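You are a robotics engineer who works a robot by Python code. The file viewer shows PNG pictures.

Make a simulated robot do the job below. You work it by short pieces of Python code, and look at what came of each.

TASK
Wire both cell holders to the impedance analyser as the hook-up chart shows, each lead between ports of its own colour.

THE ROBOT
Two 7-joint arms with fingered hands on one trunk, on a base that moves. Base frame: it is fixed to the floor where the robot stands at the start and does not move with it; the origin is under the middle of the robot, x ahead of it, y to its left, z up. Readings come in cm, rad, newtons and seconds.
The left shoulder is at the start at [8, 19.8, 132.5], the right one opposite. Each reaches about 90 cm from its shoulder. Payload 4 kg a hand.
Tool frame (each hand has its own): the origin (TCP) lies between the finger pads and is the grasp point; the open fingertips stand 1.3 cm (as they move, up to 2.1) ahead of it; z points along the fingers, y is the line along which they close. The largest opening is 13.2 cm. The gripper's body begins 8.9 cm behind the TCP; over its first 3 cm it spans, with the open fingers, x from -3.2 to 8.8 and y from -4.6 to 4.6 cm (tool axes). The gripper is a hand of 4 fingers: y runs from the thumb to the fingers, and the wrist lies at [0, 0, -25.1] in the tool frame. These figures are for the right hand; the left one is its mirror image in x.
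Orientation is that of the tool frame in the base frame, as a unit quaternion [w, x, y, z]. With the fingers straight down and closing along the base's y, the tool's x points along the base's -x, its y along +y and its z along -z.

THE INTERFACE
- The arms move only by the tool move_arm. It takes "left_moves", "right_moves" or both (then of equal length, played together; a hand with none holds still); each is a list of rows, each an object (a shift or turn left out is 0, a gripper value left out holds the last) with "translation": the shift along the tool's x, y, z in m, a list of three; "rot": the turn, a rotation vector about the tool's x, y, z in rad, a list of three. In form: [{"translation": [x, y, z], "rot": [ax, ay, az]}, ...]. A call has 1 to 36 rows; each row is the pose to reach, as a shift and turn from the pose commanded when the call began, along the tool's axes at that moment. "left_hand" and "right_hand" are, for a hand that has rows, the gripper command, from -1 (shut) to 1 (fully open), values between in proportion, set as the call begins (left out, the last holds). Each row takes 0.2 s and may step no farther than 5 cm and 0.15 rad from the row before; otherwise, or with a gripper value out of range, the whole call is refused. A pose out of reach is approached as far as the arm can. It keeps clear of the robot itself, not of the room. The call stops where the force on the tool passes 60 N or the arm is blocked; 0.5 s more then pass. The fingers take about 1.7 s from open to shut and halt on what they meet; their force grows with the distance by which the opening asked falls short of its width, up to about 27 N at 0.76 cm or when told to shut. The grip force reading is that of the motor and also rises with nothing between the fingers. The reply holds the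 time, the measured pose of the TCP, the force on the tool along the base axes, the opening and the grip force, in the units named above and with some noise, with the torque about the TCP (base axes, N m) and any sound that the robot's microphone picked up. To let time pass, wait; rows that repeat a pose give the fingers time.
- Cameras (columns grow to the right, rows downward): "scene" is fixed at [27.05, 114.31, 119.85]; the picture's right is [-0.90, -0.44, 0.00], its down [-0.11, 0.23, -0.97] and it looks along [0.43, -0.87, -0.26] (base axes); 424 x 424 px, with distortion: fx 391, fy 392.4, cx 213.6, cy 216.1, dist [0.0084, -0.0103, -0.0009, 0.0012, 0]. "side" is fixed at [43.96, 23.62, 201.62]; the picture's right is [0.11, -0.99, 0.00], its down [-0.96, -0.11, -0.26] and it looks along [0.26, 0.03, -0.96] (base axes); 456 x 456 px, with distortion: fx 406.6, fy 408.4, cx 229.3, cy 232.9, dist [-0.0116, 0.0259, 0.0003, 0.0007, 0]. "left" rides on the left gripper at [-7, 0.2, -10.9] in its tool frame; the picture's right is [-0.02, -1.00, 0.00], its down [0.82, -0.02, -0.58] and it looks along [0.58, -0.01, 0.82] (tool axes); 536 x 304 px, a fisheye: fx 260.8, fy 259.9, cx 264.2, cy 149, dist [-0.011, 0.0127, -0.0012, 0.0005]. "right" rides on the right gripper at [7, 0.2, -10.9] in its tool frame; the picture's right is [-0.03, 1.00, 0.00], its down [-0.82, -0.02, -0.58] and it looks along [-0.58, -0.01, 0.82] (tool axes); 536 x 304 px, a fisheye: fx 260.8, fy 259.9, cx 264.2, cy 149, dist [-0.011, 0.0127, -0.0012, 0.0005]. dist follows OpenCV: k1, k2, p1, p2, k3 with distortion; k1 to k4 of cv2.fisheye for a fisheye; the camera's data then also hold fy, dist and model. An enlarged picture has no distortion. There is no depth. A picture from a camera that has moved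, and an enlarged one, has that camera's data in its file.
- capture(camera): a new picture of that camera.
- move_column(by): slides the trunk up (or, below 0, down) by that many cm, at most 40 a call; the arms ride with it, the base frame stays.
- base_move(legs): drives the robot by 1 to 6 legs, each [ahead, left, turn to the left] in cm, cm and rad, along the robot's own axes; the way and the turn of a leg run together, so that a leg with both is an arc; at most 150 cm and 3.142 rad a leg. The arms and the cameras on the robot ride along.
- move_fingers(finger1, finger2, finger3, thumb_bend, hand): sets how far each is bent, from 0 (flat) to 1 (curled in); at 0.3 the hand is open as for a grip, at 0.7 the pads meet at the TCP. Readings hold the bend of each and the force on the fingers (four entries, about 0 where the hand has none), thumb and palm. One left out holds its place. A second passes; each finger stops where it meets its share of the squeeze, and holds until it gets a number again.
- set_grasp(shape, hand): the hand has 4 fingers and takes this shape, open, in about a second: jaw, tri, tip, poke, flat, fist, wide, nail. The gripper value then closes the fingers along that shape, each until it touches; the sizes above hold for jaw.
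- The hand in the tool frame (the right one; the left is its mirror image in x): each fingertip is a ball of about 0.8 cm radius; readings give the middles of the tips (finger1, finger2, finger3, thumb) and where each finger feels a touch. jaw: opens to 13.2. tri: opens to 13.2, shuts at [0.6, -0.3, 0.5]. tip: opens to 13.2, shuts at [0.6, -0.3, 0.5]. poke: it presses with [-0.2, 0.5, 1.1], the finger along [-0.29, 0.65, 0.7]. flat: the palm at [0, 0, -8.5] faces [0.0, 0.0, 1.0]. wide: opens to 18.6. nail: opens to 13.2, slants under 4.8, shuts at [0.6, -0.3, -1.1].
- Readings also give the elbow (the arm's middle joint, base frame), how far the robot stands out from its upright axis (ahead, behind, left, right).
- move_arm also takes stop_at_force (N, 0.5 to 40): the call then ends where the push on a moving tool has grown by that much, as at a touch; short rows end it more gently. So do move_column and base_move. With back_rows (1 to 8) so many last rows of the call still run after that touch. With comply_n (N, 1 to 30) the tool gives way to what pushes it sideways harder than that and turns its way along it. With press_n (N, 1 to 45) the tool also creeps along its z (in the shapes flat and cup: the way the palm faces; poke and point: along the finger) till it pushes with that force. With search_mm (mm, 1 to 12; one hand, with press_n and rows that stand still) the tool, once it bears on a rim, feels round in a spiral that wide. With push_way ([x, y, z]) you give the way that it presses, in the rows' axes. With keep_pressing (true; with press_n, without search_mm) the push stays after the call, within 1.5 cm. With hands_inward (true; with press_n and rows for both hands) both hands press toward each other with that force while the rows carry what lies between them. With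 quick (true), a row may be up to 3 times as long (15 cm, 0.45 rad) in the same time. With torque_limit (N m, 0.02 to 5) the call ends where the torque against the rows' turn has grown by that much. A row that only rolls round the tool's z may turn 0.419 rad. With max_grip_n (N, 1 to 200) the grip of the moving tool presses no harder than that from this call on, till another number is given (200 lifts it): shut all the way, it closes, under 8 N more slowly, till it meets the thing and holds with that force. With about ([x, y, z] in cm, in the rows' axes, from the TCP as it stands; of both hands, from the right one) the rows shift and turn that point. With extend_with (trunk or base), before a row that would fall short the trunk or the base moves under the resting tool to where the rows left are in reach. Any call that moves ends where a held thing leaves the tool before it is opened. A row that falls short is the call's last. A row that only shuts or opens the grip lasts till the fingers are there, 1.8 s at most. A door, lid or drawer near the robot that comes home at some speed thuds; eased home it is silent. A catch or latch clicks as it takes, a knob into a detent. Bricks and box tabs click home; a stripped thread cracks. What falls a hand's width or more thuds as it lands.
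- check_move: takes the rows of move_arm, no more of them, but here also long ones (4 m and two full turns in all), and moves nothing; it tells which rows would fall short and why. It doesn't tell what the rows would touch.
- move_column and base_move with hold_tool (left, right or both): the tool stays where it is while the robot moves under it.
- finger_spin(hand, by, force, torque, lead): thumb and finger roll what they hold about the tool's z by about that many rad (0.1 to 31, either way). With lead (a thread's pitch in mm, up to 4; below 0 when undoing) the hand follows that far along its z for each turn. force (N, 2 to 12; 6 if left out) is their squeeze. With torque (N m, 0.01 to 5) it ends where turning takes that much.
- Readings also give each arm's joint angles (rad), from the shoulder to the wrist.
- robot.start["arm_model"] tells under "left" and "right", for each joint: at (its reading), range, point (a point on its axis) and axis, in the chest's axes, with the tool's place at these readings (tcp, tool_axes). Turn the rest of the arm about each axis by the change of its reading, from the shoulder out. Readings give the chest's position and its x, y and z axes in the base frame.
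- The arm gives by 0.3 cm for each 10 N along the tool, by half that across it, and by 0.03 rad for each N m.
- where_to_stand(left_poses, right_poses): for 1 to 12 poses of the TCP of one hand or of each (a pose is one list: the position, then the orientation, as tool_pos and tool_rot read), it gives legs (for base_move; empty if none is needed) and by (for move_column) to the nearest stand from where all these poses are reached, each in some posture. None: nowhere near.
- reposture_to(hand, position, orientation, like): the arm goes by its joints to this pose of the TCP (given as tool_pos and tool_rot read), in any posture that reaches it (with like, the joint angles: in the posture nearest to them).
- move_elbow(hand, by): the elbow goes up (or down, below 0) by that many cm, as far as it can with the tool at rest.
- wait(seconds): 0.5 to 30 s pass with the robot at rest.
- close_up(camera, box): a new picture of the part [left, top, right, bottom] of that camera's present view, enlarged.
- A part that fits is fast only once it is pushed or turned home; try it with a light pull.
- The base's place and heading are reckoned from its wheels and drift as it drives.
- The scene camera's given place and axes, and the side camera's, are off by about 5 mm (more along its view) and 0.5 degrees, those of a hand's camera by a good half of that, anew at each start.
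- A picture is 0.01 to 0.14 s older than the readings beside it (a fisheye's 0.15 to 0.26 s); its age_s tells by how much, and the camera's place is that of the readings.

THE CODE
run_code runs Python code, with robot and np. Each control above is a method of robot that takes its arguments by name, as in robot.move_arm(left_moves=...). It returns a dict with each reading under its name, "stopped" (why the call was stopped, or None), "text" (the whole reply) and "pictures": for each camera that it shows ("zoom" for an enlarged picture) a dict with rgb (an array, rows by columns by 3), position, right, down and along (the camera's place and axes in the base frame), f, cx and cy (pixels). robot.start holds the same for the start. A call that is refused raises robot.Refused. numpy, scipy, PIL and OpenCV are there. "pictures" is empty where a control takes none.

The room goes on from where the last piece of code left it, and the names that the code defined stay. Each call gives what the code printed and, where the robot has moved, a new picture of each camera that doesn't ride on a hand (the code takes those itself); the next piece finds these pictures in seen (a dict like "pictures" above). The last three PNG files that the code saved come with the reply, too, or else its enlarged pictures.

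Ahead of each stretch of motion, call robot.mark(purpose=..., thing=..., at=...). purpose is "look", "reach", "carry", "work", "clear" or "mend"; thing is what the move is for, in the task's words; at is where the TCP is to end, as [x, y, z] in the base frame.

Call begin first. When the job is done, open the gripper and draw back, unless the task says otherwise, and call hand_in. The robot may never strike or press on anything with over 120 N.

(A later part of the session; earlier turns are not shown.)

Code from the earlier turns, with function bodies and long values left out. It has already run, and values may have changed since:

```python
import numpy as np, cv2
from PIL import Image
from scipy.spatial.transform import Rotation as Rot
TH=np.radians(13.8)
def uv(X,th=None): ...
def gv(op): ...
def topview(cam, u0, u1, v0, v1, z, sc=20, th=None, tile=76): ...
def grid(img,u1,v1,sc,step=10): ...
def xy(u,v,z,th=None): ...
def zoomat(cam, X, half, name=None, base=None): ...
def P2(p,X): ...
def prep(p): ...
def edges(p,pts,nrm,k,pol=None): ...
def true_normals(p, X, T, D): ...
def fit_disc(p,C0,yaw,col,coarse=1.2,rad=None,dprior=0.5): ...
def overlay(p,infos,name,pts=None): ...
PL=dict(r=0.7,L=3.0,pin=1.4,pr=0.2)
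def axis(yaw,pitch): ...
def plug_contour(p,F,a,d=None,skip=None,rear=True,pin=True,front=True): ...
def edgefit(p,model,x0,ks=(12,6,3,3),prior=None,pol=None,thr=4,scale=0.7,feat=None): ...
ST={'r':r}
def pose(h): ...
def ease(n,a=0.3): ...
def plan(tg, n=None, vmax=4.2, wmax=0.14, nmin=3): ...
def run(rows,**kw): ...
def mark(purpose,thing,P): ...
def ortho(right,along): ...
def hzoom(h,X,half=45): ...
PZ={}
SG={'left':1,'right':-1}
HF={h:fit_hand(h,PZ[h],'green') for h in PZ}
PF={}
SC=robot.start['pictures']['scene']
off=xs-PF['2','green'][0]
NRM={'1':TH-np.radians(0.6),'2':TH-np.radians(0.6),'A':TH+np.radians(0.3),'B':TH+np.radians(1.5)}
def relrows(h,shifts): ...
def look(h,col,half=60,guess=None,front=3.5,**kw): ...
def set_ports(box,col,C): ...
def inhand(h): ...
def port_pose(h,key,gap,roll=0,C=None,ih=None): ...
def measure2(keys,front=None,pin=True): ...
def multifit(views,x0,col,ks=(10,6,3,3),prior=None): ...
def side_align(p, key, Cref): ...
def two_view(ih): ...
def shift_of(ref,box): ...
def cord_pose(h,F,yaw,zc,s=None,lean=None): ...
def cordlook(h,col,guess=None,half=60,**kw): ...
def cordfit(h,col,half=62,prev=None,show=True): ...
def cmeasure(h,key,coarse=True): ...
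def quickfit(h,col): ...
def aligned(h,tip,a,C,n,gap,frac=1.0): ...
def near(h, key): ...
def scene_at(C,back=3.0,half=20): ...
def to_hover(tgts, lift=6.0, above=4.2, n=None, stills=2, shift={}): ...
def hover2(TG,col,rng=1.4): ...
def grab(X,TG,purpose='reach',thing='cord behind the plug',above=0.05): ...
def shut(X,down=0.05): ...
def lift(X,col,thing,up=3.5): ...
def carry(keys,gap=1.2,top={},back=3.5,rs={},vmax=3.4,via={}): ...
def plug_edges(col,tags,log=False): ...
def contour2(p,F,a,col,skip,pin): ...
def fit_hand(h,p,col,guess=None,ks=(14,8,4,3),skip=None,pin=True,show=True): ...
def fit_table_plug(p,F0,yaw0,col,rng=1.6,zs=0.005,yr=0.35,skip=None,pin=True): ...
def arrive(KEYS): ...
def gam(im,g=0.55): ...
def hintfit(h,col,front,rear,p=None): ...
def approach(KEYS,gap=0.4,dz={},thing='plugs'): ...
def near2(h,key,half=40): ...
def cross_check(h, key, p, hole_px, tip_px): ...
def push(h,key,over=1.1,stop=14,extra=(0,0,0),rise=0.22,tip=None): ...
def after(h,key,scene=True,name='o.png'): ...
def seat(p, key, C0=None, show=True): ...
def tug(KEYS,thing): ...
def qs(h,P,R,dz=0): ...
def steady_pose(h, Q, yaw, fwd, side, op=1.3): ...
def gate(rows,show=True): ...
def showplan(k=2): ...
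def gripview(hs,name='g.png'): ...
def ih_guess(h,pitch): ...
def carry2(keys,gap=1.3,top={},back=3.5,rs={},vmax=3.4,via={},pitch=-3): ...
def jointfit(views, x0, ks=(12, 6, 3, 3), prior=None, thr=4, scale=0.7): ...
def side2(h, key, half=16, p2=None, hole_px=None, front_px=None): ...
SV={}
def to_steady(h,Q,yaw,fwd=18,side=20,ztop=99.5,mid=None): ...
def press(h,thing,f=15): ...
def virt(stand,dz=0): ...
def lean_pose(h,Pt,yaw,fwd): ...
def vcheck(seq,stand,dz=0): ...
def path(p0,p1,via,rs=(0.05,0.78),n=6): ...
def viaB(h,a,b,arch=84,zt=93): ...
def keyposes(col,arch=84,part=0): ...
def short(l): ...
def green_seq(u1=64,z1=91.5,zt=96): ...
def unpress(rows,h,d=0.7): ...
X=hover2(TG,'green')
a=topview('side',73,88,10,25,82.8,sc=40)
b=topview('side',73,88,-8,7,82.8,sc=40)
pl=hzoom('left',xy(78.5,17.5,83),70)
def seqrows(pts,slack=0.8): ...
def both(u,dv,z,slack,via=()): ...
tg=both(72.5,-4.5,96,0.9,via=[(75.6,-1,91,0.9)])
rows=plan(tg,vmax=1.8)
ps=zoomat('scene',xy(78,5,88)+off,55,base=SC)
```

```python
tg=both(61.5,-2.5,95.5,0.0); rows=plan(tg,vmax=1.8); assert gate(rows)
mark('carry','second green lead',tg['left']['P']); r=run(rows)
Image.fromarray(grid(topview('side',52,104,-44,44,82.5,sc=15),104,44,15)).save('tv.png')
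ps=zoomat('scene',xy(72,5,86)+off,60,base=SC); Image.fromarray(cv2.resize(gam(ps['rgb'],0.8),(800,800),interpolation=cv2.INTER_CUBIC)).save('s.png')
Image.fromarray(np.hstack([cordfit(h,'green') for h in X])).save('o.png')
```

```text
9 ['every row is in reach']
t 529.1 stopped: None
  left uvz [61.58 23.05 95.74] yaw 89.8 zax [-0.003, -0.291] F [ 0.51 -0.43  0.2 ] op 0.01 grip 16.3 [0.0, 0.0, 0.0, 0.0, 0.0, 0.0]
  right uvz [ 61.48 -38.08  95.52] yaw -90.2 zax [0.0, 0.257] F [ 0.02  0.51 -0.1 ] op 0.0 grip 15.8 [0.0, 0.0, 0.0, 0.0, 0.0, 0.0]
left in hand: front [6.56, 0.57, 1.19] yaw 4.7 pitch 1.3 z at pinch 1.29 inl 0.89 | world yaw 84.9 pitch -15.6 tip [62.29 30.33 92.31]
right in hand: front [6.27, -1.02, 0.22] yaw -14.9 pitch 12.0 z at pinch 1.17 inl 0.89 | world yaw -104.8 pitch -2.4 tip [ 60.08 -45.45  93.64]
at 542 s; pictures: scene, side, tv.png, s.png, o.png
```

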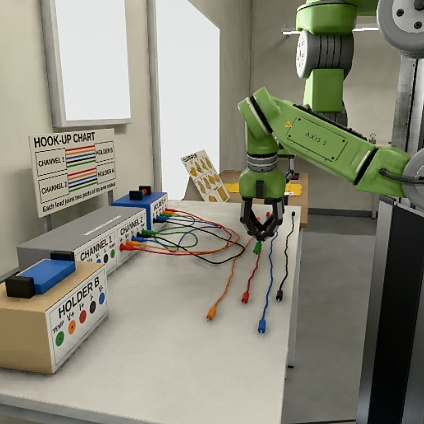

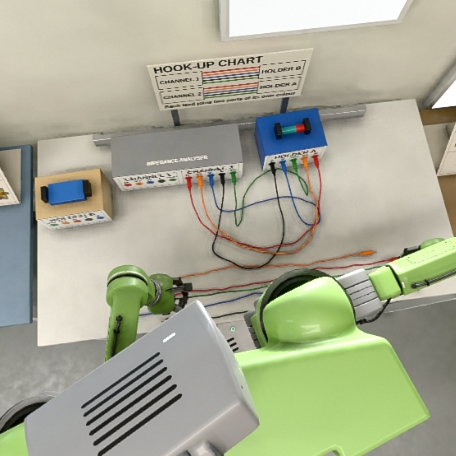

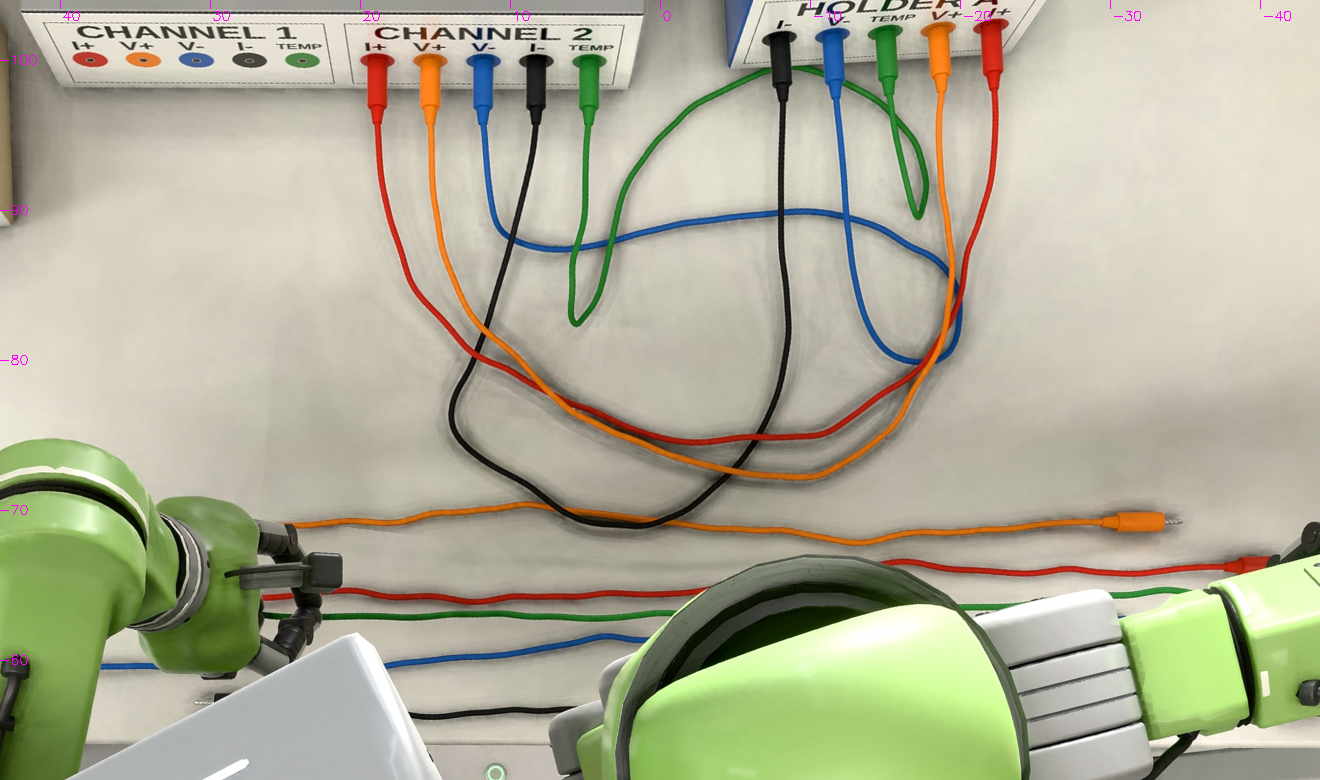

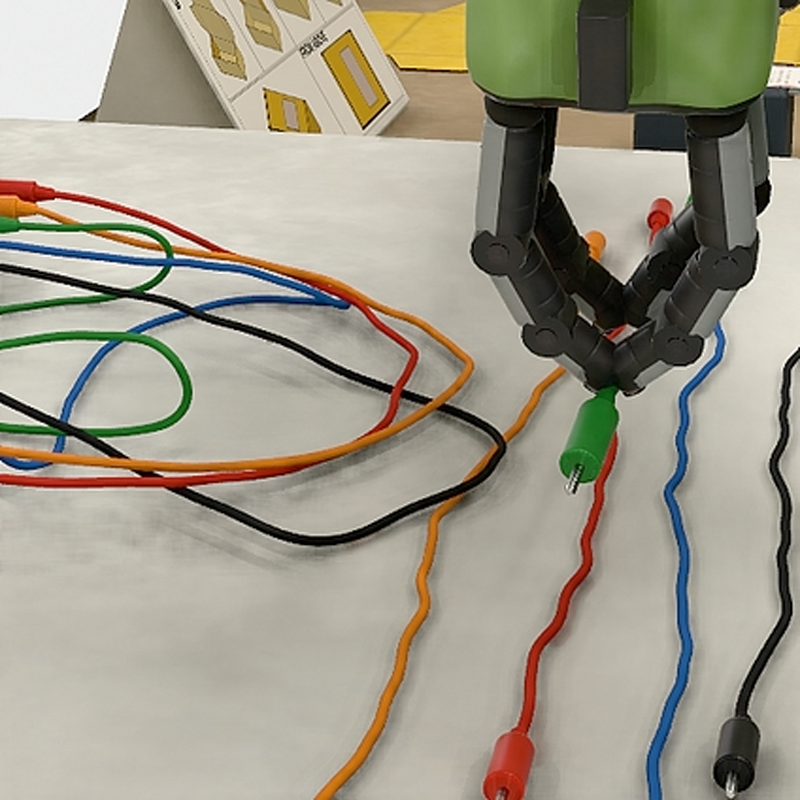

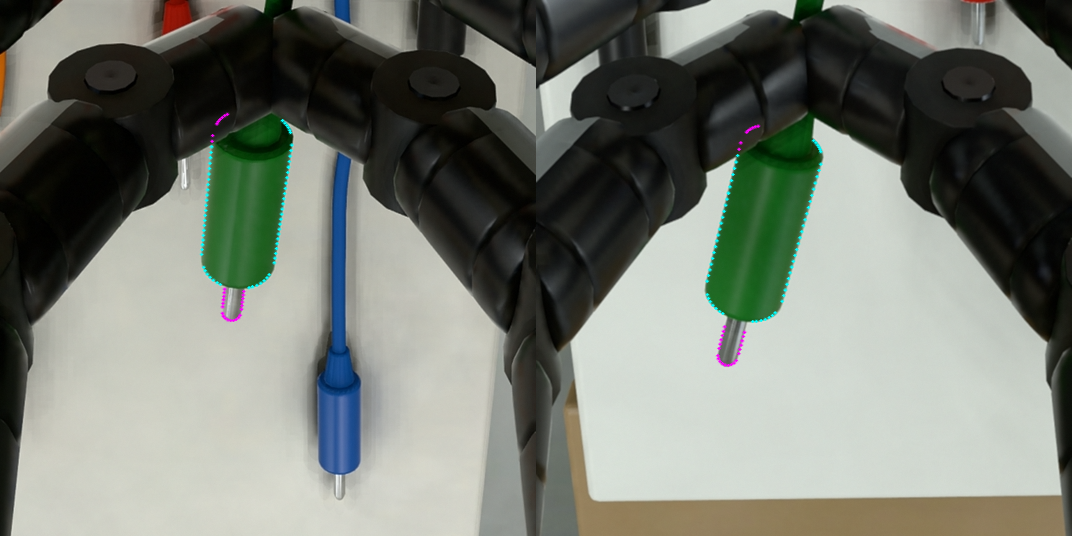

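```python
from scipy.interpolate import PchipInterpolator, CubicSpline
def keyplan(K,vmax=3.6,wmax=0.13):
    # K: hand -> (list of (P, share of the turn) after the present pose, last R); the hands pass their key points together
    D={}
    for h,(ks,R1) in K.items():
        P0,R0=pose(h); D[h]=(np.array([[*P0,0]]+[[*P,g] for P,g in ks]),P0,R0,Rot.from_matrix(R0.T@R1).as_rotvec())
    seg=np.max([np.maximum(np.linalg.norm(np.diff(A[:,:3],axis=0),axis=1)/vmax,np.abs(np.diff(A[:,3]))*np.linalg.norm(rv)/wmax) for A,_,_,rv in D.values()],0)
    s=np.r_[0,np.cumsum(seg)]; s/=s[-1]
    for nn in range(4,37):
        out={}; good=True; ab={}
        for h,(A,P0,R0,rv) in D.items():
            Y=PchipInterpolator(s,A)(ease(nn)); Z_=np.vstack([A[:1],Y])
            if np.linalg.norm(np.diff(Z_[:,:3],axis=0),axis=1).max()>vmax*1.12 or np.abs(np.diff(Z_[:,3])).max()*np.linalg.norm(rv)>min(wmax*1.1,0.148): good=False
            out[h+'_moves']=[{'translation':[float(a) for a in R0.T@(y[:3]-P0)/100],'rot':[float(a) for a in rv*y[3]]} for y in Y]
            ab[h]=[(y[:3],R0@Rot.from_rotvec(rv*y[3]).as_matrix()) for y in Y]
        if good: break
    ST['plan']=ab; ST['good']=good
    return out
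def pinchdist():
    q={h:np.array([P+R@np.array([1.8*SG[h],0,1]) for P,R in v]) for h,v in ST['plan'].items()}; return np.linalg.norm(q['left']-q['right'],axis=1).round(1)
KEYS={'left':('B','green'),'right':('1','green')}
E={h:port_pose(h,k,1.6,ih=ih_guess(h,HF[h]['x'][4]*0.5-0.02)) for h,k in KEYS.items()}
for h in E: print(h,uv(E[h][0]),np.round(uv(E[h][1][:,2]),2),np.degrees(np.arctan2(*(E[h][1][:,0]*SG[h])[[1,0]])-TH))
eL,eR=uv(E['left'][0]),uv(E['right'][0])
K={'left':([(xy(70,37,97),0.1),(xy(75,52,97),0.38),(xy(76.5,eL[1]-0.6,95.5),0.72),(xy(eL[0]-1.2,eL[1],92),1),(E['left'][0],1)],E['left'][1]),
   'right':([(xy(73,-22,97),0.1),(xy(82,-4,96),0.38),(xy(85,12,95),0.72),(xy(eR[0]-1.5,eR[1]-0.8,92.5),1),(E['right'][0],1)],E['right'][1])}
rows=keyplan(K); ok=gate(rows); showplan(3); print(ST['good'],pinchdist())
```

```text
left [78.81 57.72 87.96] [ 0.01  0.   -1.  ] 4.802792221273874
right [88.63 21.66 88.13] [-0.08 -0.01 -1.  ] 9.852880796915457
33 ['right hand would fall short: row 8, 9, 10, 11, 12, 13, 14, 15, 16, 17, 18, 19, 20, 21, 22, 23, 24, 25, 26, 27, 28, 29, 30, 31, 32, 33 (row 8: joint 3, 6 at its end (1 is at the shoulder); short by 2.9 cm and 0.017 rad; another posture of the arm reaches the last pose; with extend_with the robot looks for a place from which the rows are in reach)']
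left [[61.7, 23.3, 95.8], [62.9, 24.8, 96.0], [65.6, 28.8, 96.5], [69.2, 35.0, 97.0], [71.9, 42.4, 97.0], [74.3, 49.7, 97.0], [75.6, 54.1, 96.8], [76.4, 56.9, 95.8], [76.9, 57.5, 94.2], [77.7, 57.7, 91.7], [78.6, 57.7, 88.7]]
right [[61.7, -37.8, 95.6], [63.1, -36.1, 95.8], [66.7, -31.5, 96.5], [71.6, -24.3, 97.0], [76.4, -16.3, 96.8], [80.7, -7.9, 96.3], [83.1, 1.2, 95.7], [84.6, 10.4, 95.2], [86.3, 17.5, 94.1], [87.2, 21.1, 92.2], [88.3, 21.6, 89.0]]
True [64.  64.  63.9 63.8 63.7 63.5 63.2 63.  62.6 62.3 62.  61.8 61.7 61.6 61.3 60.6 59.5 57.7 55.7 53.4 51.  48.6 46.3 43.8 41.5 39.6 38.4 37.7 37.4 37.3 37.2
 37.2 37.2]
at 545 s; pictures: scene, side
```

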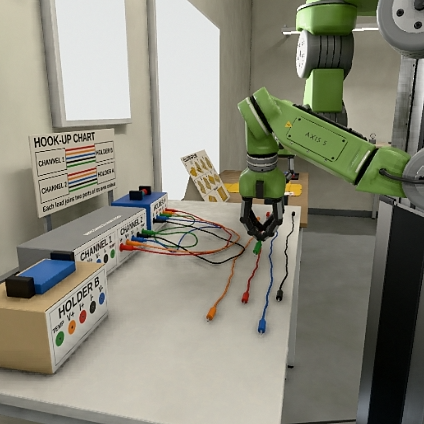

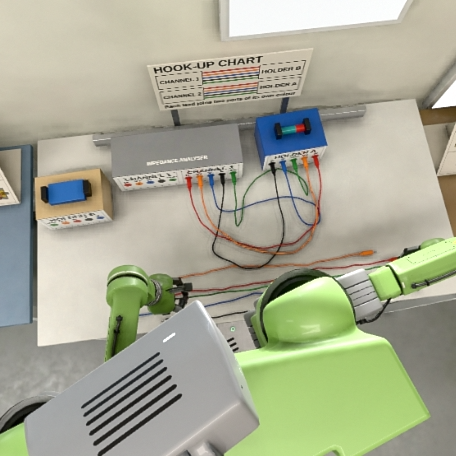

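```python
K={'left':([(xy(72,32.5,96.5),0.1),(xy(75.5,50,97),0.38),(xy(76.5,eL[1]-0.6,95.5),0.72),(xy(eL[0]-1.2,eL[1],92),1),(E['left'][0],1)],E['left'][1]),
   'right':([(xy(77.5,-26.5,95.5),0.1),(xy(85.5,-6,95),0.38),(xy(86.5,11.5,94.5),0.72),(xy(eR[0]-1.2,eR[1]-0.8,92.3),1),(E['right'][0],1)],E['right'][1])}
rows=keyplan(K); ok=gate(rows); showplan(3); print(ST['good'],pinchdist())
assert ok and ST['good'] and pinchdist().max()<64.6
mark('carry','second green lead',E['left'][0]); r=run(rows); arrive(KEYS)
Image.fromarray(grid(topview('side',52,104,-20,66,82.5,sc=14),104,66,14)).save('tv.png')
```

```text
34 ['every row is in reach']
left [[61.8, 23.1, 95.8], [63.3, 23.9, 95.9], [67.0, 26.1, 96.1], [71.3, 30.6, 96.4], [73.1, 37.5, 96.7], [74.7, 45.7, 96.9], [75.8, 51.7, 96.9], [76.3, 56.0, 96.1], [76.7, 57.4, 94.8], [77.4, 57.7, 92.6], [78.3, 57.7, 89.5], [78.8, 57.7, 88.0]]
right [[61.8, -38.0, 95.5], [64.0, -37.0, 95.5], [69.4, -34.2, 95.5], [76.0, -28.7, 95.5], [80.2, -21.1, 95.4], [83.7, -12.1, 95.2], [86.0, -2.9, 94.9], [86.4, 6.9, 94.7], [86.8, 15.1, 94.2], [87.3, 20.3, 92.7], [88.1, 21.5, 89.8], [88.6, 21.7, 88.1]]
True [64.  64.  63.9 63.8 63.7 63.5 63.3 63.  62.8 62.5 62.2 62.  61.9 61.8 61.6 61.2 60.5 59.4 57.9 56.1 54.  51.8 49.4 47.  44.3 41.8 39.8 38.5 37.8 37.5 37.3
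 37.3 37.2 37.2]
t 554.8 stopped: None
  left uvz [78.81 57.62 87.91] yaw 4.6 zax [0.008, -0.001] F [-0.53 -0.49 -0.7 ] op 0.01 grip 16.3 [0.0, 0.0, 0.0, 0.1, 0.0, 0.0]
  right uvz [88.79 21.89 88.07] yaw 9.7 zax [-0.082, -0.009] F [-0.65 -0.15  0.5 ] op 0.0 grip 16.1 [0.0, 0.0, 0.0, 0.0, 0.1, 0.0]
left in hand: front [6.64, 0.41, 1.73] yaw 2.6 pitch -8.1 z at pinch 1.04 inl 0.81 | world yaw 2.0 pitch -7.6 tip [86.87 57.8  86.05]
   port [88.4  57.97 86.84] inl 1.0 hole-tip [1.53 0.17 0.79]
right in hand: front [6.24, -1.21, 0.48] yaw -17.7 pitch 7.7 z at pinch 1.09 inl 0.85 | world yaw -7.9 pitch 3.1 tip [96.48 21.54 87.14]
   port [98.08 22.23 86.79] inl 1.0 hole-tip [ 1.6   0.69 -0.35]
at 569 s; pictures: scene, side, o.png, tv.png
```

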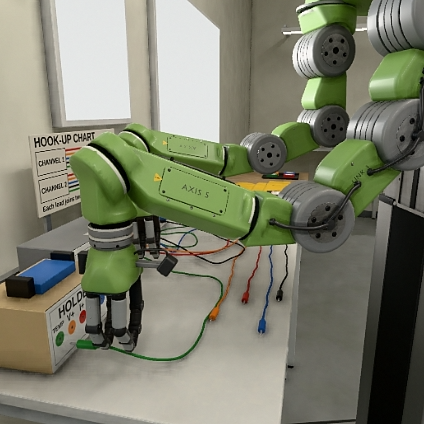

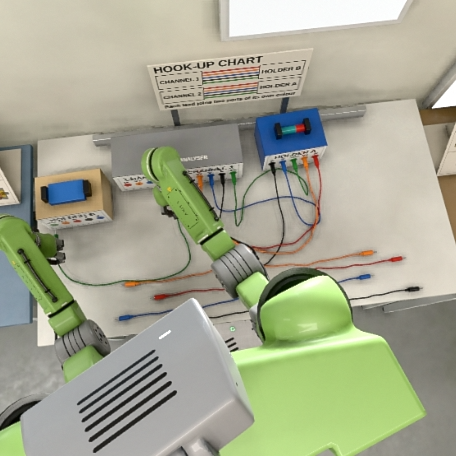

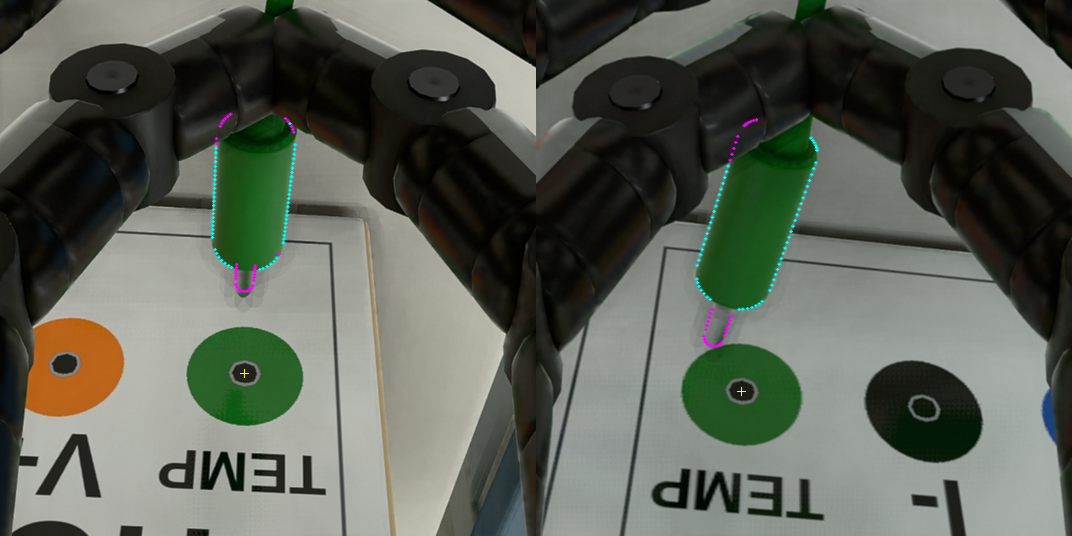

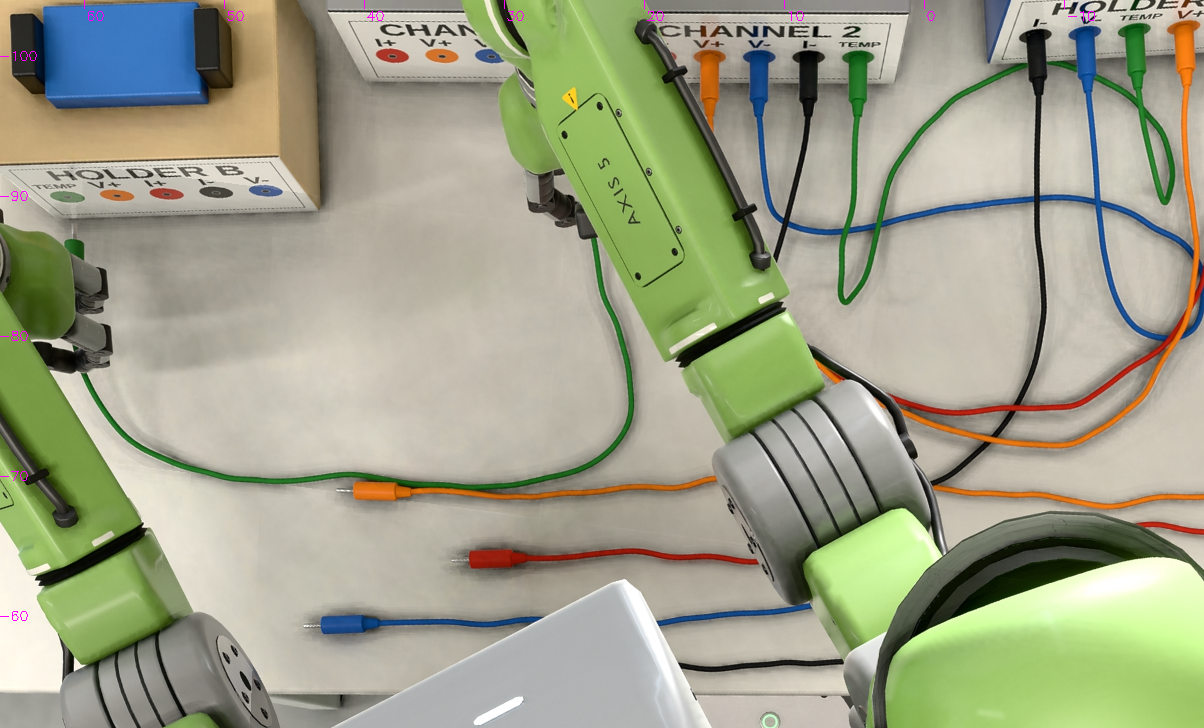

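```python
set_ports('B','green',PF[KEYS['left']][0]); set_ports('1','green',PF[KEYS['right']][0])
im=side2('left',KEYS['left'],half=26); Image.fromarray(im).save('s.png')
```

```text
left side view: inl 0.77 1.0 | pitch -1.5 hole-tip [1.54 0.17 0.63] anchor [-0.31 -0.26  0.04]
at 571 s; pictures: s.png
```

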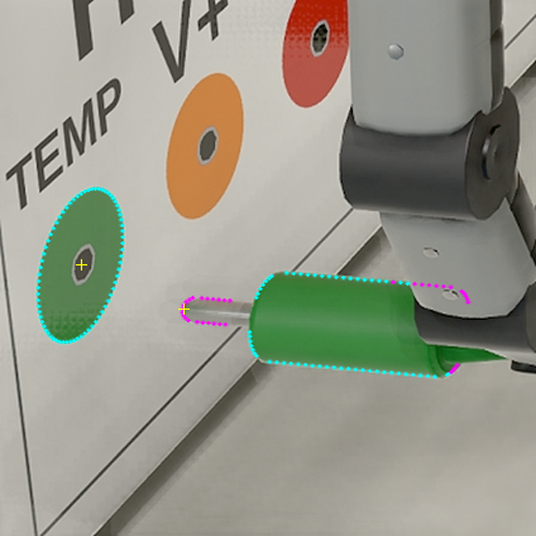

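```python
def freefit(h,col,zp=1.1,sig=0.4,p=None,half=36):
    P,R=pose(h); x0=HF[h]['x']; p=p or hzoom(h,P+R@np.array([(x0[0]-1.0)*SG[h],x0[1],x0[2]]),half); P,R=p['tool']; s=SG[h]
    fa=lambda x:(P+R@np.array([s*x[0],x[1],x[2]]),R@np.array([s*np.cos(x[3])*np.cos(x[4]),np.sin(x[3])*np.cos(x[4]),-np.sin(x[4])]))
    tags=contour2(p,*fa(x0),col,None,False)[3]
    x,inf=edgefit(p,lambda x:contour2(p,*fa(x),col,None,False)[:3],x0,ks=(10,6,4,3,3),feat=plug_edges(col,tags),prior=lambda y:np.array([(y[2]+np.tan(y[4])*(y[0]-1.8)-zp)/sig]))
    F,a=fa(x); inf.update(F=F,a=a,tip=F+PL['pin']*a,x=x)
    print(h,np.round(x[:3],2),'zp %.2f'%(x[2]+np.tan(x[4])*(x[0]-1.8)),'inl',inf['inl'],'world yaw %.1f pitch %.1f'%(np.degrees(np.arctan2(a[1],a[0])-TH),np.degrees(np.arcsin(a[2]))),'tip',uv(inf['tip'])); return p,inf
ims=[]
for h in KEYS:
    p,inf=freefit(h,'green',1.1,5); freefit(h,'green',1.4,0.05,p=p); freefit(h,'green',0.9,0.05,p=p); ims.append(overlay(dict(p,rgb=gam(p['rgb'],0.7)),[inf],None))
P,R=pose('left'); Fl=R.T@(SV['left']['F']-P); al=R.T@SV['left']['a']; print('side view in tool',Fl,al,Fl[2]-al[2]/al[0]*(Fl[0]-1.8))
Image.fromarray(np.hstack(ims)).save('o.png')
pl=robot.capture(camera='left')['pictures']['left']; pr=robot.capture(camera='right')['pictures']['right']
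Image.fromarray(cv2.resize(gam(np.vstack([pl['rgb'],pr['rgb']]),0.7),None,fx=1.6,fy=1.6,interpolation=cv2.INTER_CUBIC)).save('g.png')
Image.fromarray(gam(scene_at(PF[KEYS['right']][0],3,24),0.7)).save('s.png')
```

```text
left [6.43 0.43 1.54] zp 1.03 inl 0.77 world yaw 1.6 pitch -5.8 tip [86.67 57.75 86.28]
left [6.32 0.43 1.4 ] zp 1.38 inl 0.77 world yaw 1.3 pitch 0.3 tip [86.57 57.74 86.57]
left [6.42 0.43 1.54] zp 0.94 inl 0.78 world yaw 1.6 pitch -6.9 tip [86.66 57.75 86.25]
right [ 6.12 -1.21  0.53] zp 0.95 inl 0.82 world yaw -9.0 pitch 1.0 tip [96.35 21.5  87.06]
right [ 6.32 -1.23  0.66] zp 1.33 inl 0.61 world yaw -9.7 pitch 3.8 tip [96.53 21.49 86.98]
right [ 6.11 -1.21  0.52] zp 0.92 inl 0.82 world yaw -8.9 pitch 0.8 tip [96.34 21.5  87.06]
side view in tool [6.62 0.41 1.71] [1.   0.05 0.03] 1.5473501642645786
at 578 s; pictures: o.png, g.png, s.png
```

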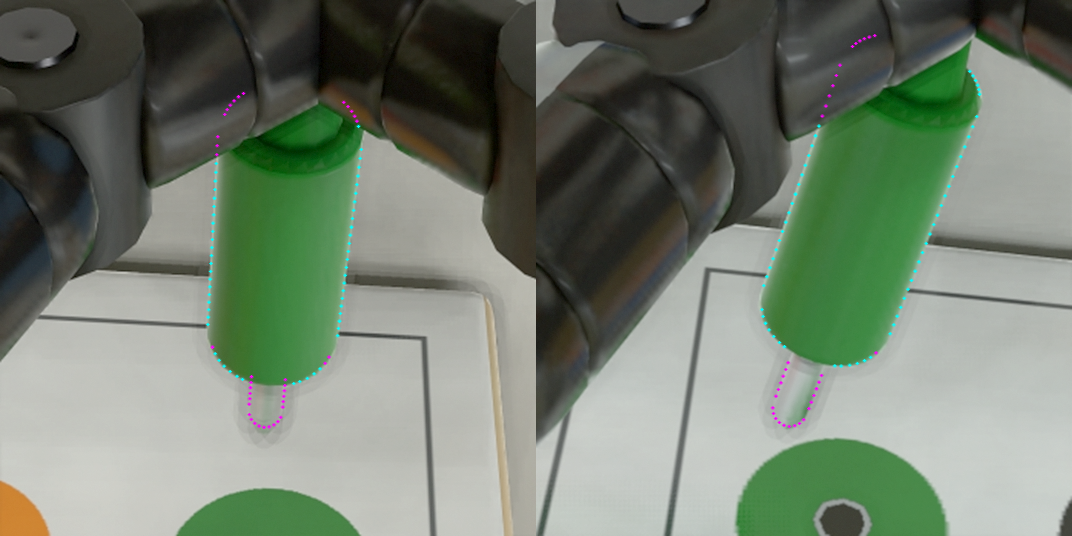

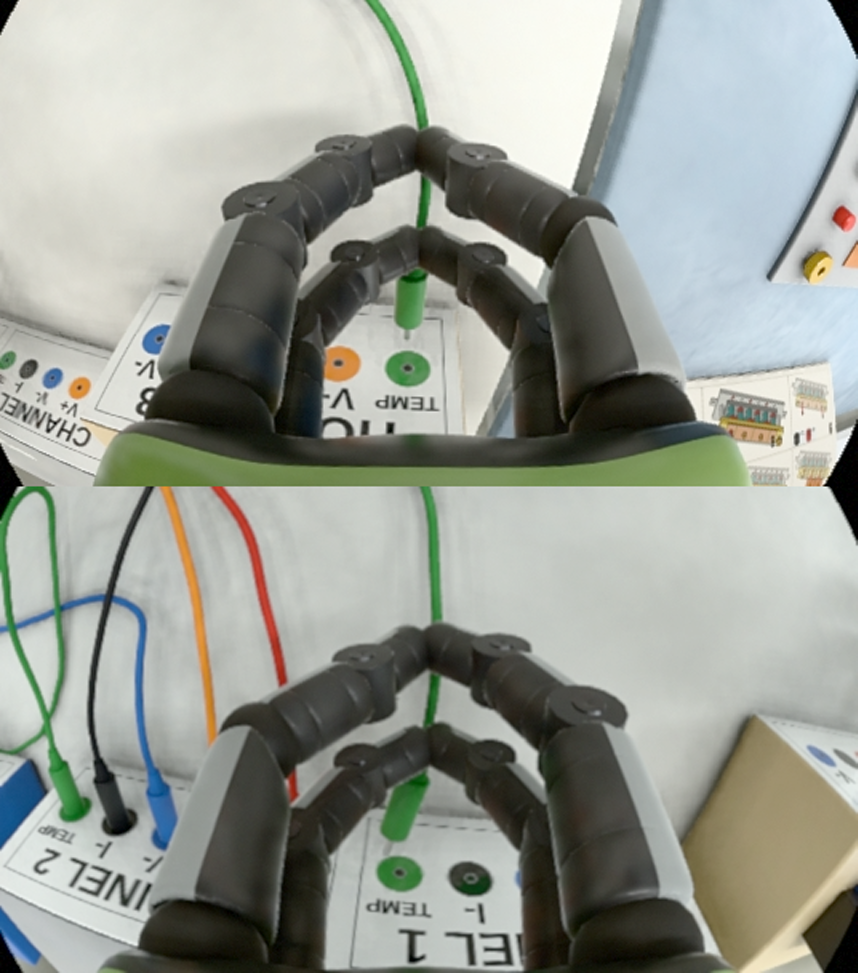

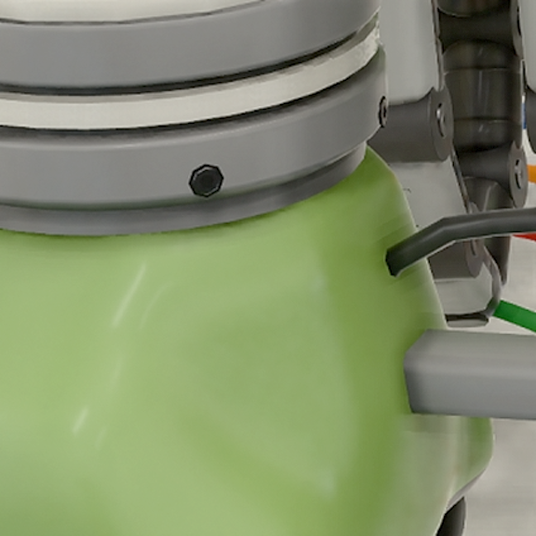

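```python
RIM=dict(dl=0.03,dr=0.01)
def contour3(p,F,a,col):
    X,Xo,w,tags=plug_contour(p,F,a,skip=None,pin=False,rear=False)
    wv=p['position']-F; e1=wv-(wv@a)*a; e1/=np.linalg.norm(e1); e2=np.cross(a,e1); ph=np.radians(np.linspace(-50,50,21))
    n=np.cos(ph)[:,None]*e1+np.sin(ph)[:,None]*e2; X2=F-(PL['L']-RIM['dl'])*a+(PL['r']-RIM['dr'])*n
    return np.vstack([X,X2]),np.vstack([Xo,true_normals(p,X2,np.cross(a,n),np.tile(-a,(21,1)))]),np.r_[w,np.ones(21)],tags+['rear2']*21
def edges3(col,tags):
    f0=plug_edges(col,tags); r2=np.array(tags)=='rear2'
    def f(p,pts,nrm,k,pol):
        o,s=f0(p,pts,nrm,k,pol)
        if col=='black': return o,s
        if '_log' not in p: p['_log']=dict(p,_f=40*np.log(prep(p)+6))
        o3,s3=edges(p,pts,nrm,k,(-1,-1,-1)); return np.where(r2,o3,o),np.where(r2,s3*2.5,s)
    return f
def rimfit(h,col,p=None,half=40,x0=None,show=True):
    P,R=pose(h); x0=HF[h]['x'] if x0 is None else x0; p=p or hzoom(h,P+R@np.array([(x0[0]-0.6)*SG[h],x0[1],x0[2]]),half); P,R=p['tool']; s=SG[h]
    fa=lambda x:(P+R@np.array([s*x[0],x[1],x[2]]),R@np.array([s*np.cos(x[3])*np.cos(x[4]),np.sin(x[3])*np.cos(x[4]),-np.sin(x[4])]))
    tags=contour3(p,*fa(x0),col)[3]
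    x,inf=edgefit(p,lambda x:contour3(p,*fa(x),col)[:3],x0,ks=(16,10,6,4,3),feat=edges3(col,tags),prior=lambda y:np.array([(y[2]+np.tan(y[4])*(y[0]-1.8)-1.15)/0.4]))
    F,a=fa(x); inf.update(F=F,a=a,tip=F+PL['pin']*a,x=x)
    if show: print(h,np.round(x[:3],2),'zp %.2f'%(x[2]+np.tan(x[4])*(x[0]-1.8)),'inl',inf['inl'],'world yaw %.1f pitch %.1f'%(np.degrees(np.arctan2(a[1],a[0])-TH),np.degrees(np.arcsin(a[2]))),'tip',uv(inf['tip']))
    return p,inf
ims=[]
for h in KEYS:
    p,inf=rimfit(h,'green'); ims.append(overlay(dict(p,rgb=gam(p['rgb'],0.6)),[inf],None))
print(uv(SV['left']['tip']))
Image.fromarray(np.hstack(ims)).save('o.png')
```

```text
left [6.43 0.42 1.42] zp 1.24 inl 0.92 world yaw 1.4 pitch -1.8 tip [86.68 57.76 86.49]
right [ 6.06 -1.2   0.23] zp 1.01 inl 0.83 world yaw -8.8 pitch 5.7 tip [96.3  21.51 87.47]
[86.86 57.8  86.21]
at 581 s; pictures: o.png
```

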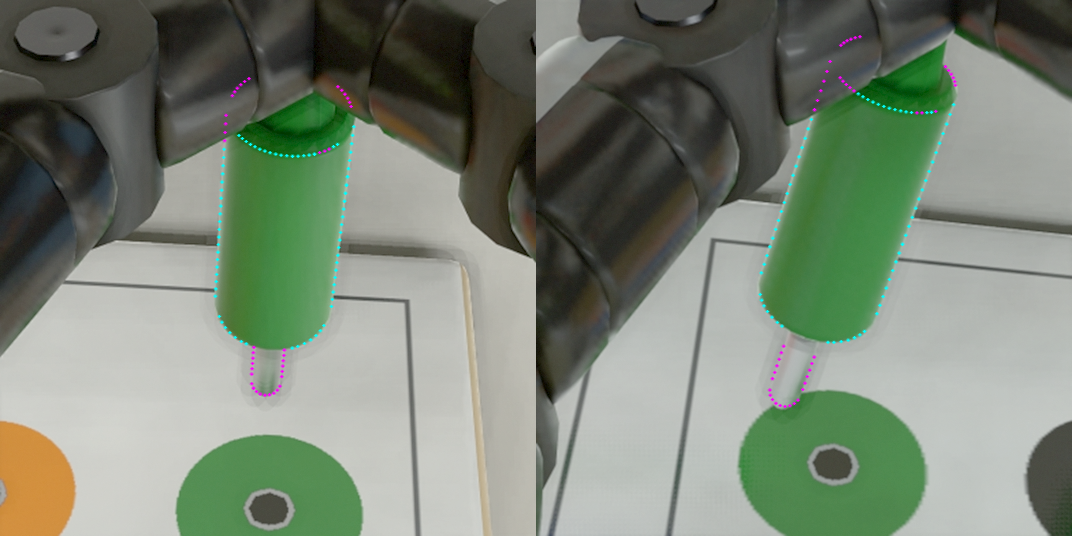

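```python
def near3(h,key,bias=0.3,coarse=0):
    p,f=rimfit(h,key[1],show=False); PZ[h]=p; x=f['x']
    C,inf=fit_disc(p,PF[key][0],NRM[key[0]],key[1],coarse=coarse,dprior=0.1); PF[key]=(C,inf)
    d=f['F']-p['position']; d*=bias/np.linalg.norm(d); f['F']=f['F']+d; f['tip']=f['tip']+d; HF[h]=f
    print(h,'front',np.round(x[:3],2).tolist(),'zp %.2f'%(x[2]+np.tan(x[4])*(x[0]-1.8)),'inl',f['inl'],inf['inl'],'| yaw %.1f pitch %.1f'%(np.degrees(np.arctan2(f['a'][1],f['a'][0])-NRM[key[0]]),np.degrees(np.arcsin(f['a'][2]))),'port',uv(C),'hole-tip',uv(C-f['tip']))
    return overlay(dict(p,rgb=gam(p['rgb'],0.6)),[f,inf],None,pts=[P2(p,C)])
for h,k in KEYS.items(): near3(h,k)
r=approach(KEYS,0.45,thing='second green lead')
im=[near3(h,k) for h,k in KEYS.items()]+[side2('left',KEYS['left'],half=26)]; Image.fromarray(np.hstack(im)).save('o.png')
Image.fromarray(gam(scene_at(PF[KEYS['right']][0],3,24),0.7)).save('s.png')
```

```text
left front [6.45, 0.42, 1.43] zp 1.26 inl 0.89 0.58 | yaw -0.1 pitch -1.6 port [88.37 57.97 86.86] hole-tip [1.46 0.2  0.57]
right front [6.06, -1.2, 0.24] zp 1.01 inl 0.86 0.78 | yaw -8.2 pitch 5.8 port [98.08 22.24 86.79] hole-tip [ 1.56  0.71 -0.47]
t 585.5 stopped: None
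  left uvz [79.79 57.93 88.22] yaw 4.6 zax [0.04, 0.003] F [-0.22 -0.05 -0.1 ] op 0.01 grip 16.2 [0.0, 0.0, 0.0, 0.0, 0.1, 0.1]
  right uvz [89.82 21.32 88.29] yaw 18.3 zax [-0.179, -0.021] F [ 0.39 -0.51 -1.2 ] op 0.0 grip 15.9 [0.1, 0.0, 0.1, 0.0, 0.0, 0.0]
left front [6.42, 0.36, 1.37] zp 1.21 inl 0.86 0.9 | yaw 0.7 pitch 0.4 port [88.45 58.03 86.85] hole-tip [ 0.55 -0.13 -0.08]
right front [6.08, -1.19, 0.22] zp 1.06 inl 0.87 1.0 | yaw 0.3 pitch 0.8 port [97.96 22.1  86.84] hole-tip [ 0.53 -0.01  0.09]
left side view: inl 0.76 0.96 | pitch 1.9 hole-tip [ 0.52 -0.13 -0.11] anchor [-0.25 -0.22  0.04]
at 590 s; pictures: scene, side, o.png, s.png
```

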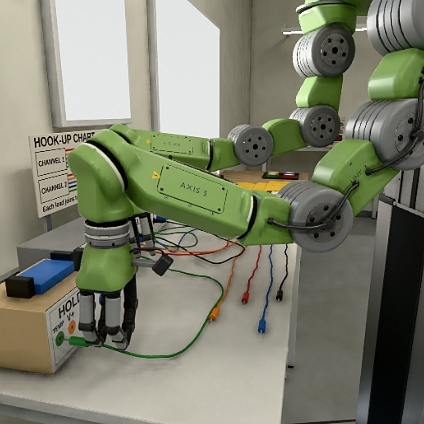

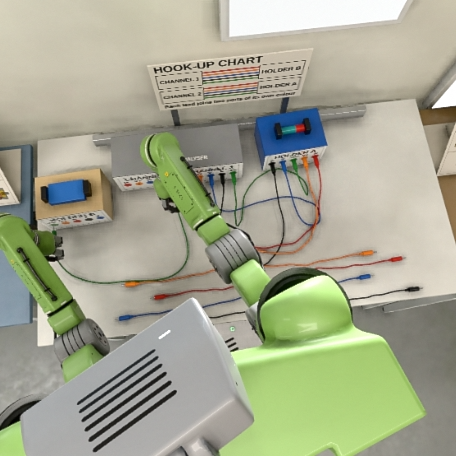

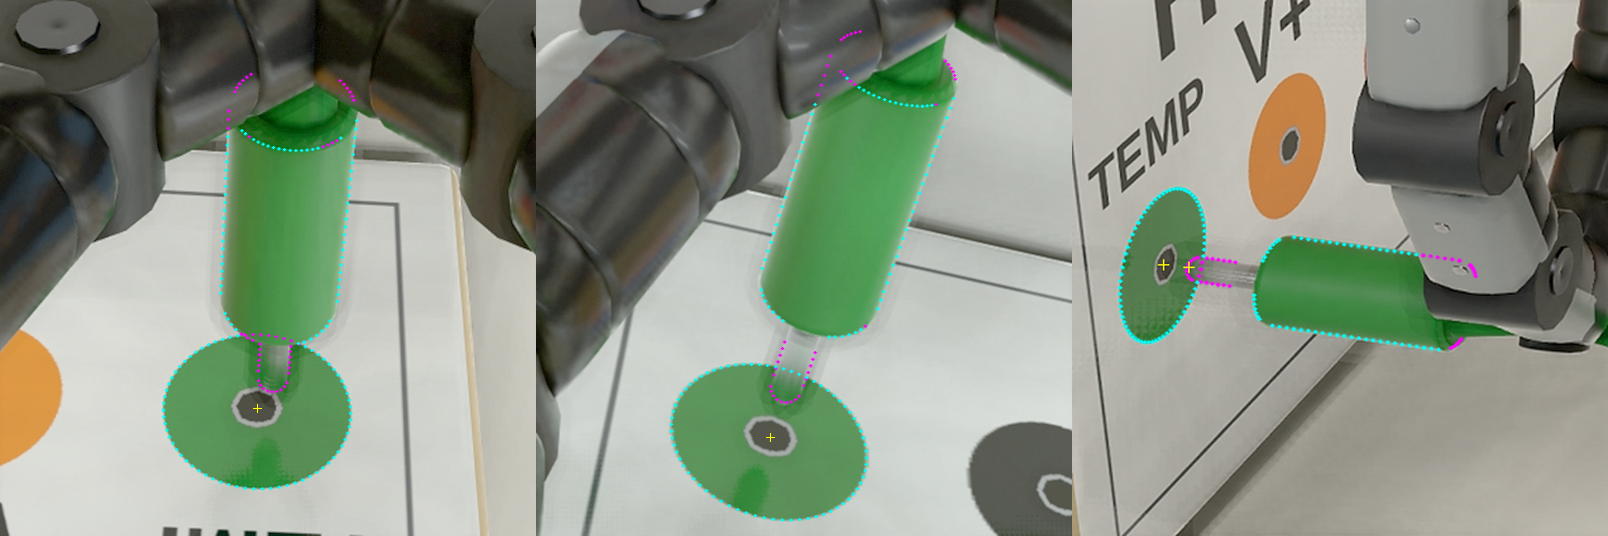

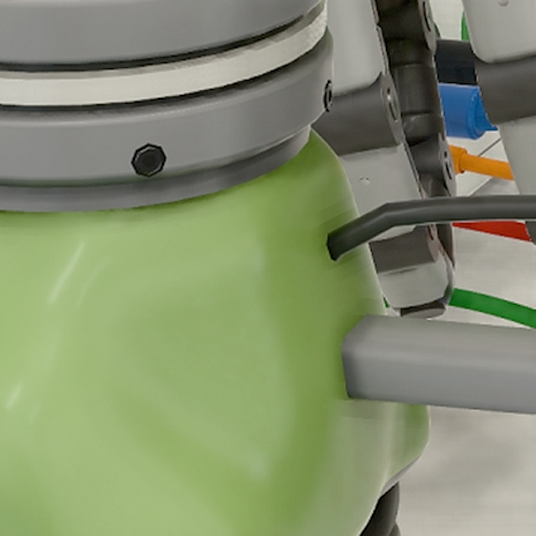

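```python
key=KEYS['right']; C0=PF[key][0].copy(); mark('work','second green lead',pose('right')[0]+axis(TH,0)*2.0)
r=push('right',key,over=1.3,stop=17,rise=0.22+5*HF['right']['a'][2])
p=hzoom('right',PF[key][0]-axis(TH,0)*1.8,44); Image.fromarray(seat(p,key,C0)).save('o.png')
```

```text
t 594.8 stopped: stopped in row 19 (right hand): the force on the tool changed by as much as was asked; the commanded pose now lies on the row's line, as far along as the tool got
  right uvz [91.97 21.36 88.33] yaw 18.5 zax [-0.204, -0.026] F [-6.64 -0.22  1.2 ] op 0.0 grip 16.2 [0.0, 0.0, 0.0, 0.1, 0.1, 0.0]
  >> heard: snap
  >> stopped in row 19 (right hand): the force on the tool changed by as much as was asked; the commanded pose now lies on the row's line, as far along as the tool got
   moved [2.15 0.04 0.04] of 3.24 rows 22
('1', 'green') gap 0.13 inl 1.0 0.68 port [97.99 22.13 86.78]
at 596 s; pictures: scene, side, o.png
```

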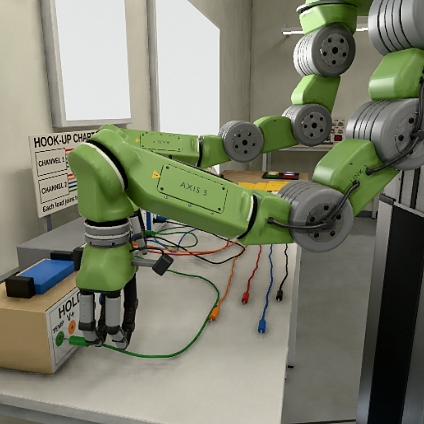

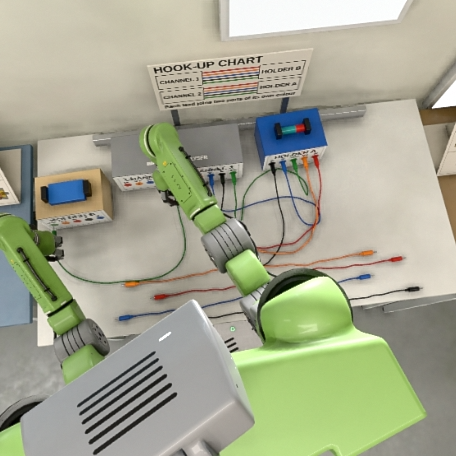

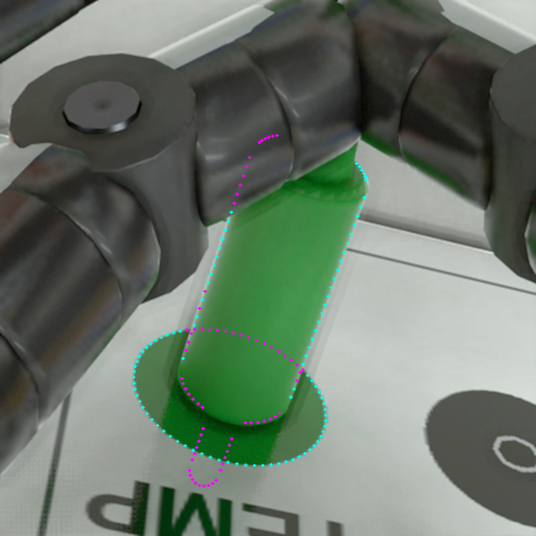

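```python
def tug(KEYS,thing,f=3.0):
    rows={}
    for h,key in KEYS.items():
        n=axis(NRM[key[0]],0); f0=-np.array(ST['r'][h+'_contact_force'])@n; d=(max(f0,0)+f)*(0.072 if h=='left' else 0.095)
        rows.update(relrows(h,[-n*d*k for k in (0.45,0.85,1,1,1)]))
    P0={h:pose(h)[0] for h in KEYS}; mark('work',thing,list(P0.values())[0]-n*0.3); r=run(rows)
    for h in KEYS: print('   pull',h,uv(r.get(h+'_mean force',r[h+'_contact_force'])),'moved',uv(pose(h)[0]-P0[h]))
    return r
r=tug({'right':KEYS['right']},'second green lead')
p=hzoom('right',PF[key][0]-axis(TH,0)*1.8,44); Image.fromarray(seat(p,key,C0)).save('o.png')
rows,tg,ok=to_steady('right',xy(90.2,48.5,93.0),NRM['B'],14,25,ztop=98.5,mid=xy(88.5,35,98)); showplan()
```

```text
t 597.7 stopped: None
  right uvz [91.59 21.44 88.25] yaw 18.3 zax [-0.192, -0.023] F [ 5.85 -0.51  0.3 ] op 0.0 grip 16.2 [0.0, 0.0, 0.0, 0.1, 0.0, 0.0]
   pull right [5.67 0.33 0.16] moved [-0.38  0.08 -0.08]
('1', 'green') gap 0.11 inl 1.0 0.7 port [97.95 22.2  86.7 ]
14 ['every row is in reach']
[88.3  49.74 94.51] [ 0.23  0.42 -0.88]
right [[91.5, 21.5, 88.9], [91.0, 22.7, 93.7], [89.5, 29.6, 97.2], [88.6, 37.7, 98.2], [88.4, 45.9, 98.8], [88.3, 49.7, 96.1]]
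at 599 s; pictures: scene, side, o.png
```

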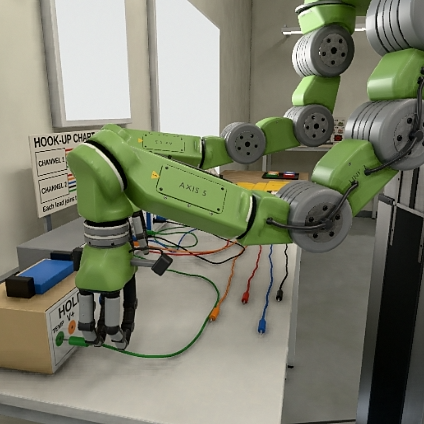

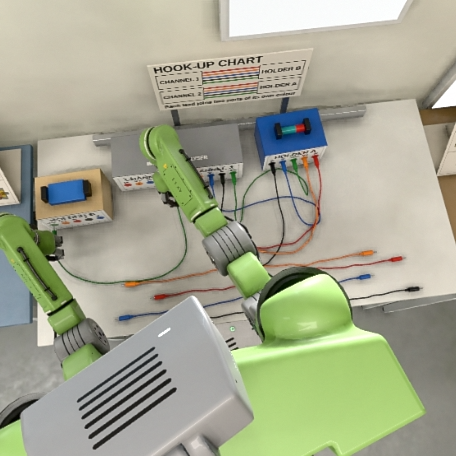

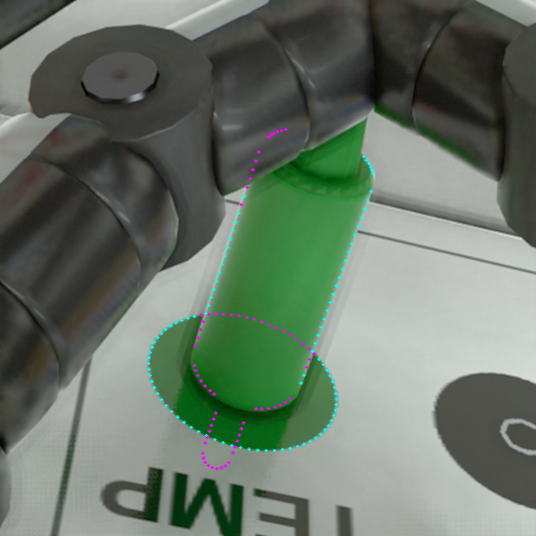

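```python
assert ok
mark('reach','Holder B',tg['right']['P']); r=run(rows,right_hand=gv(1.3))
pr=hzoom('right',xy(90,49,93),110); Image.fromarray(gam(pr['rgb'],0.7)).save('o.png')
Image.fromarray(grid(topview('side',76,104,34,66,93.0,sc=20),104,66,20)).save('tv.png')
Image.fromarray(gam(scene_at(xy(89,50,93),0,50),0.8)).save('s.png')
```

```text
t 605.0 stopped: None
  right uvz [87.95 49.65 95.54] yaw -4.1 zax [0.225, 0.415] F [ 0.46 -0.63  1.4 ] op 1.27 grip 0.1 [0.0, 0.0, 0.0, 0.1, 0.0, 0.0]
at 609 s; pictures: scene, side, o.png, tv.png, s.png
```

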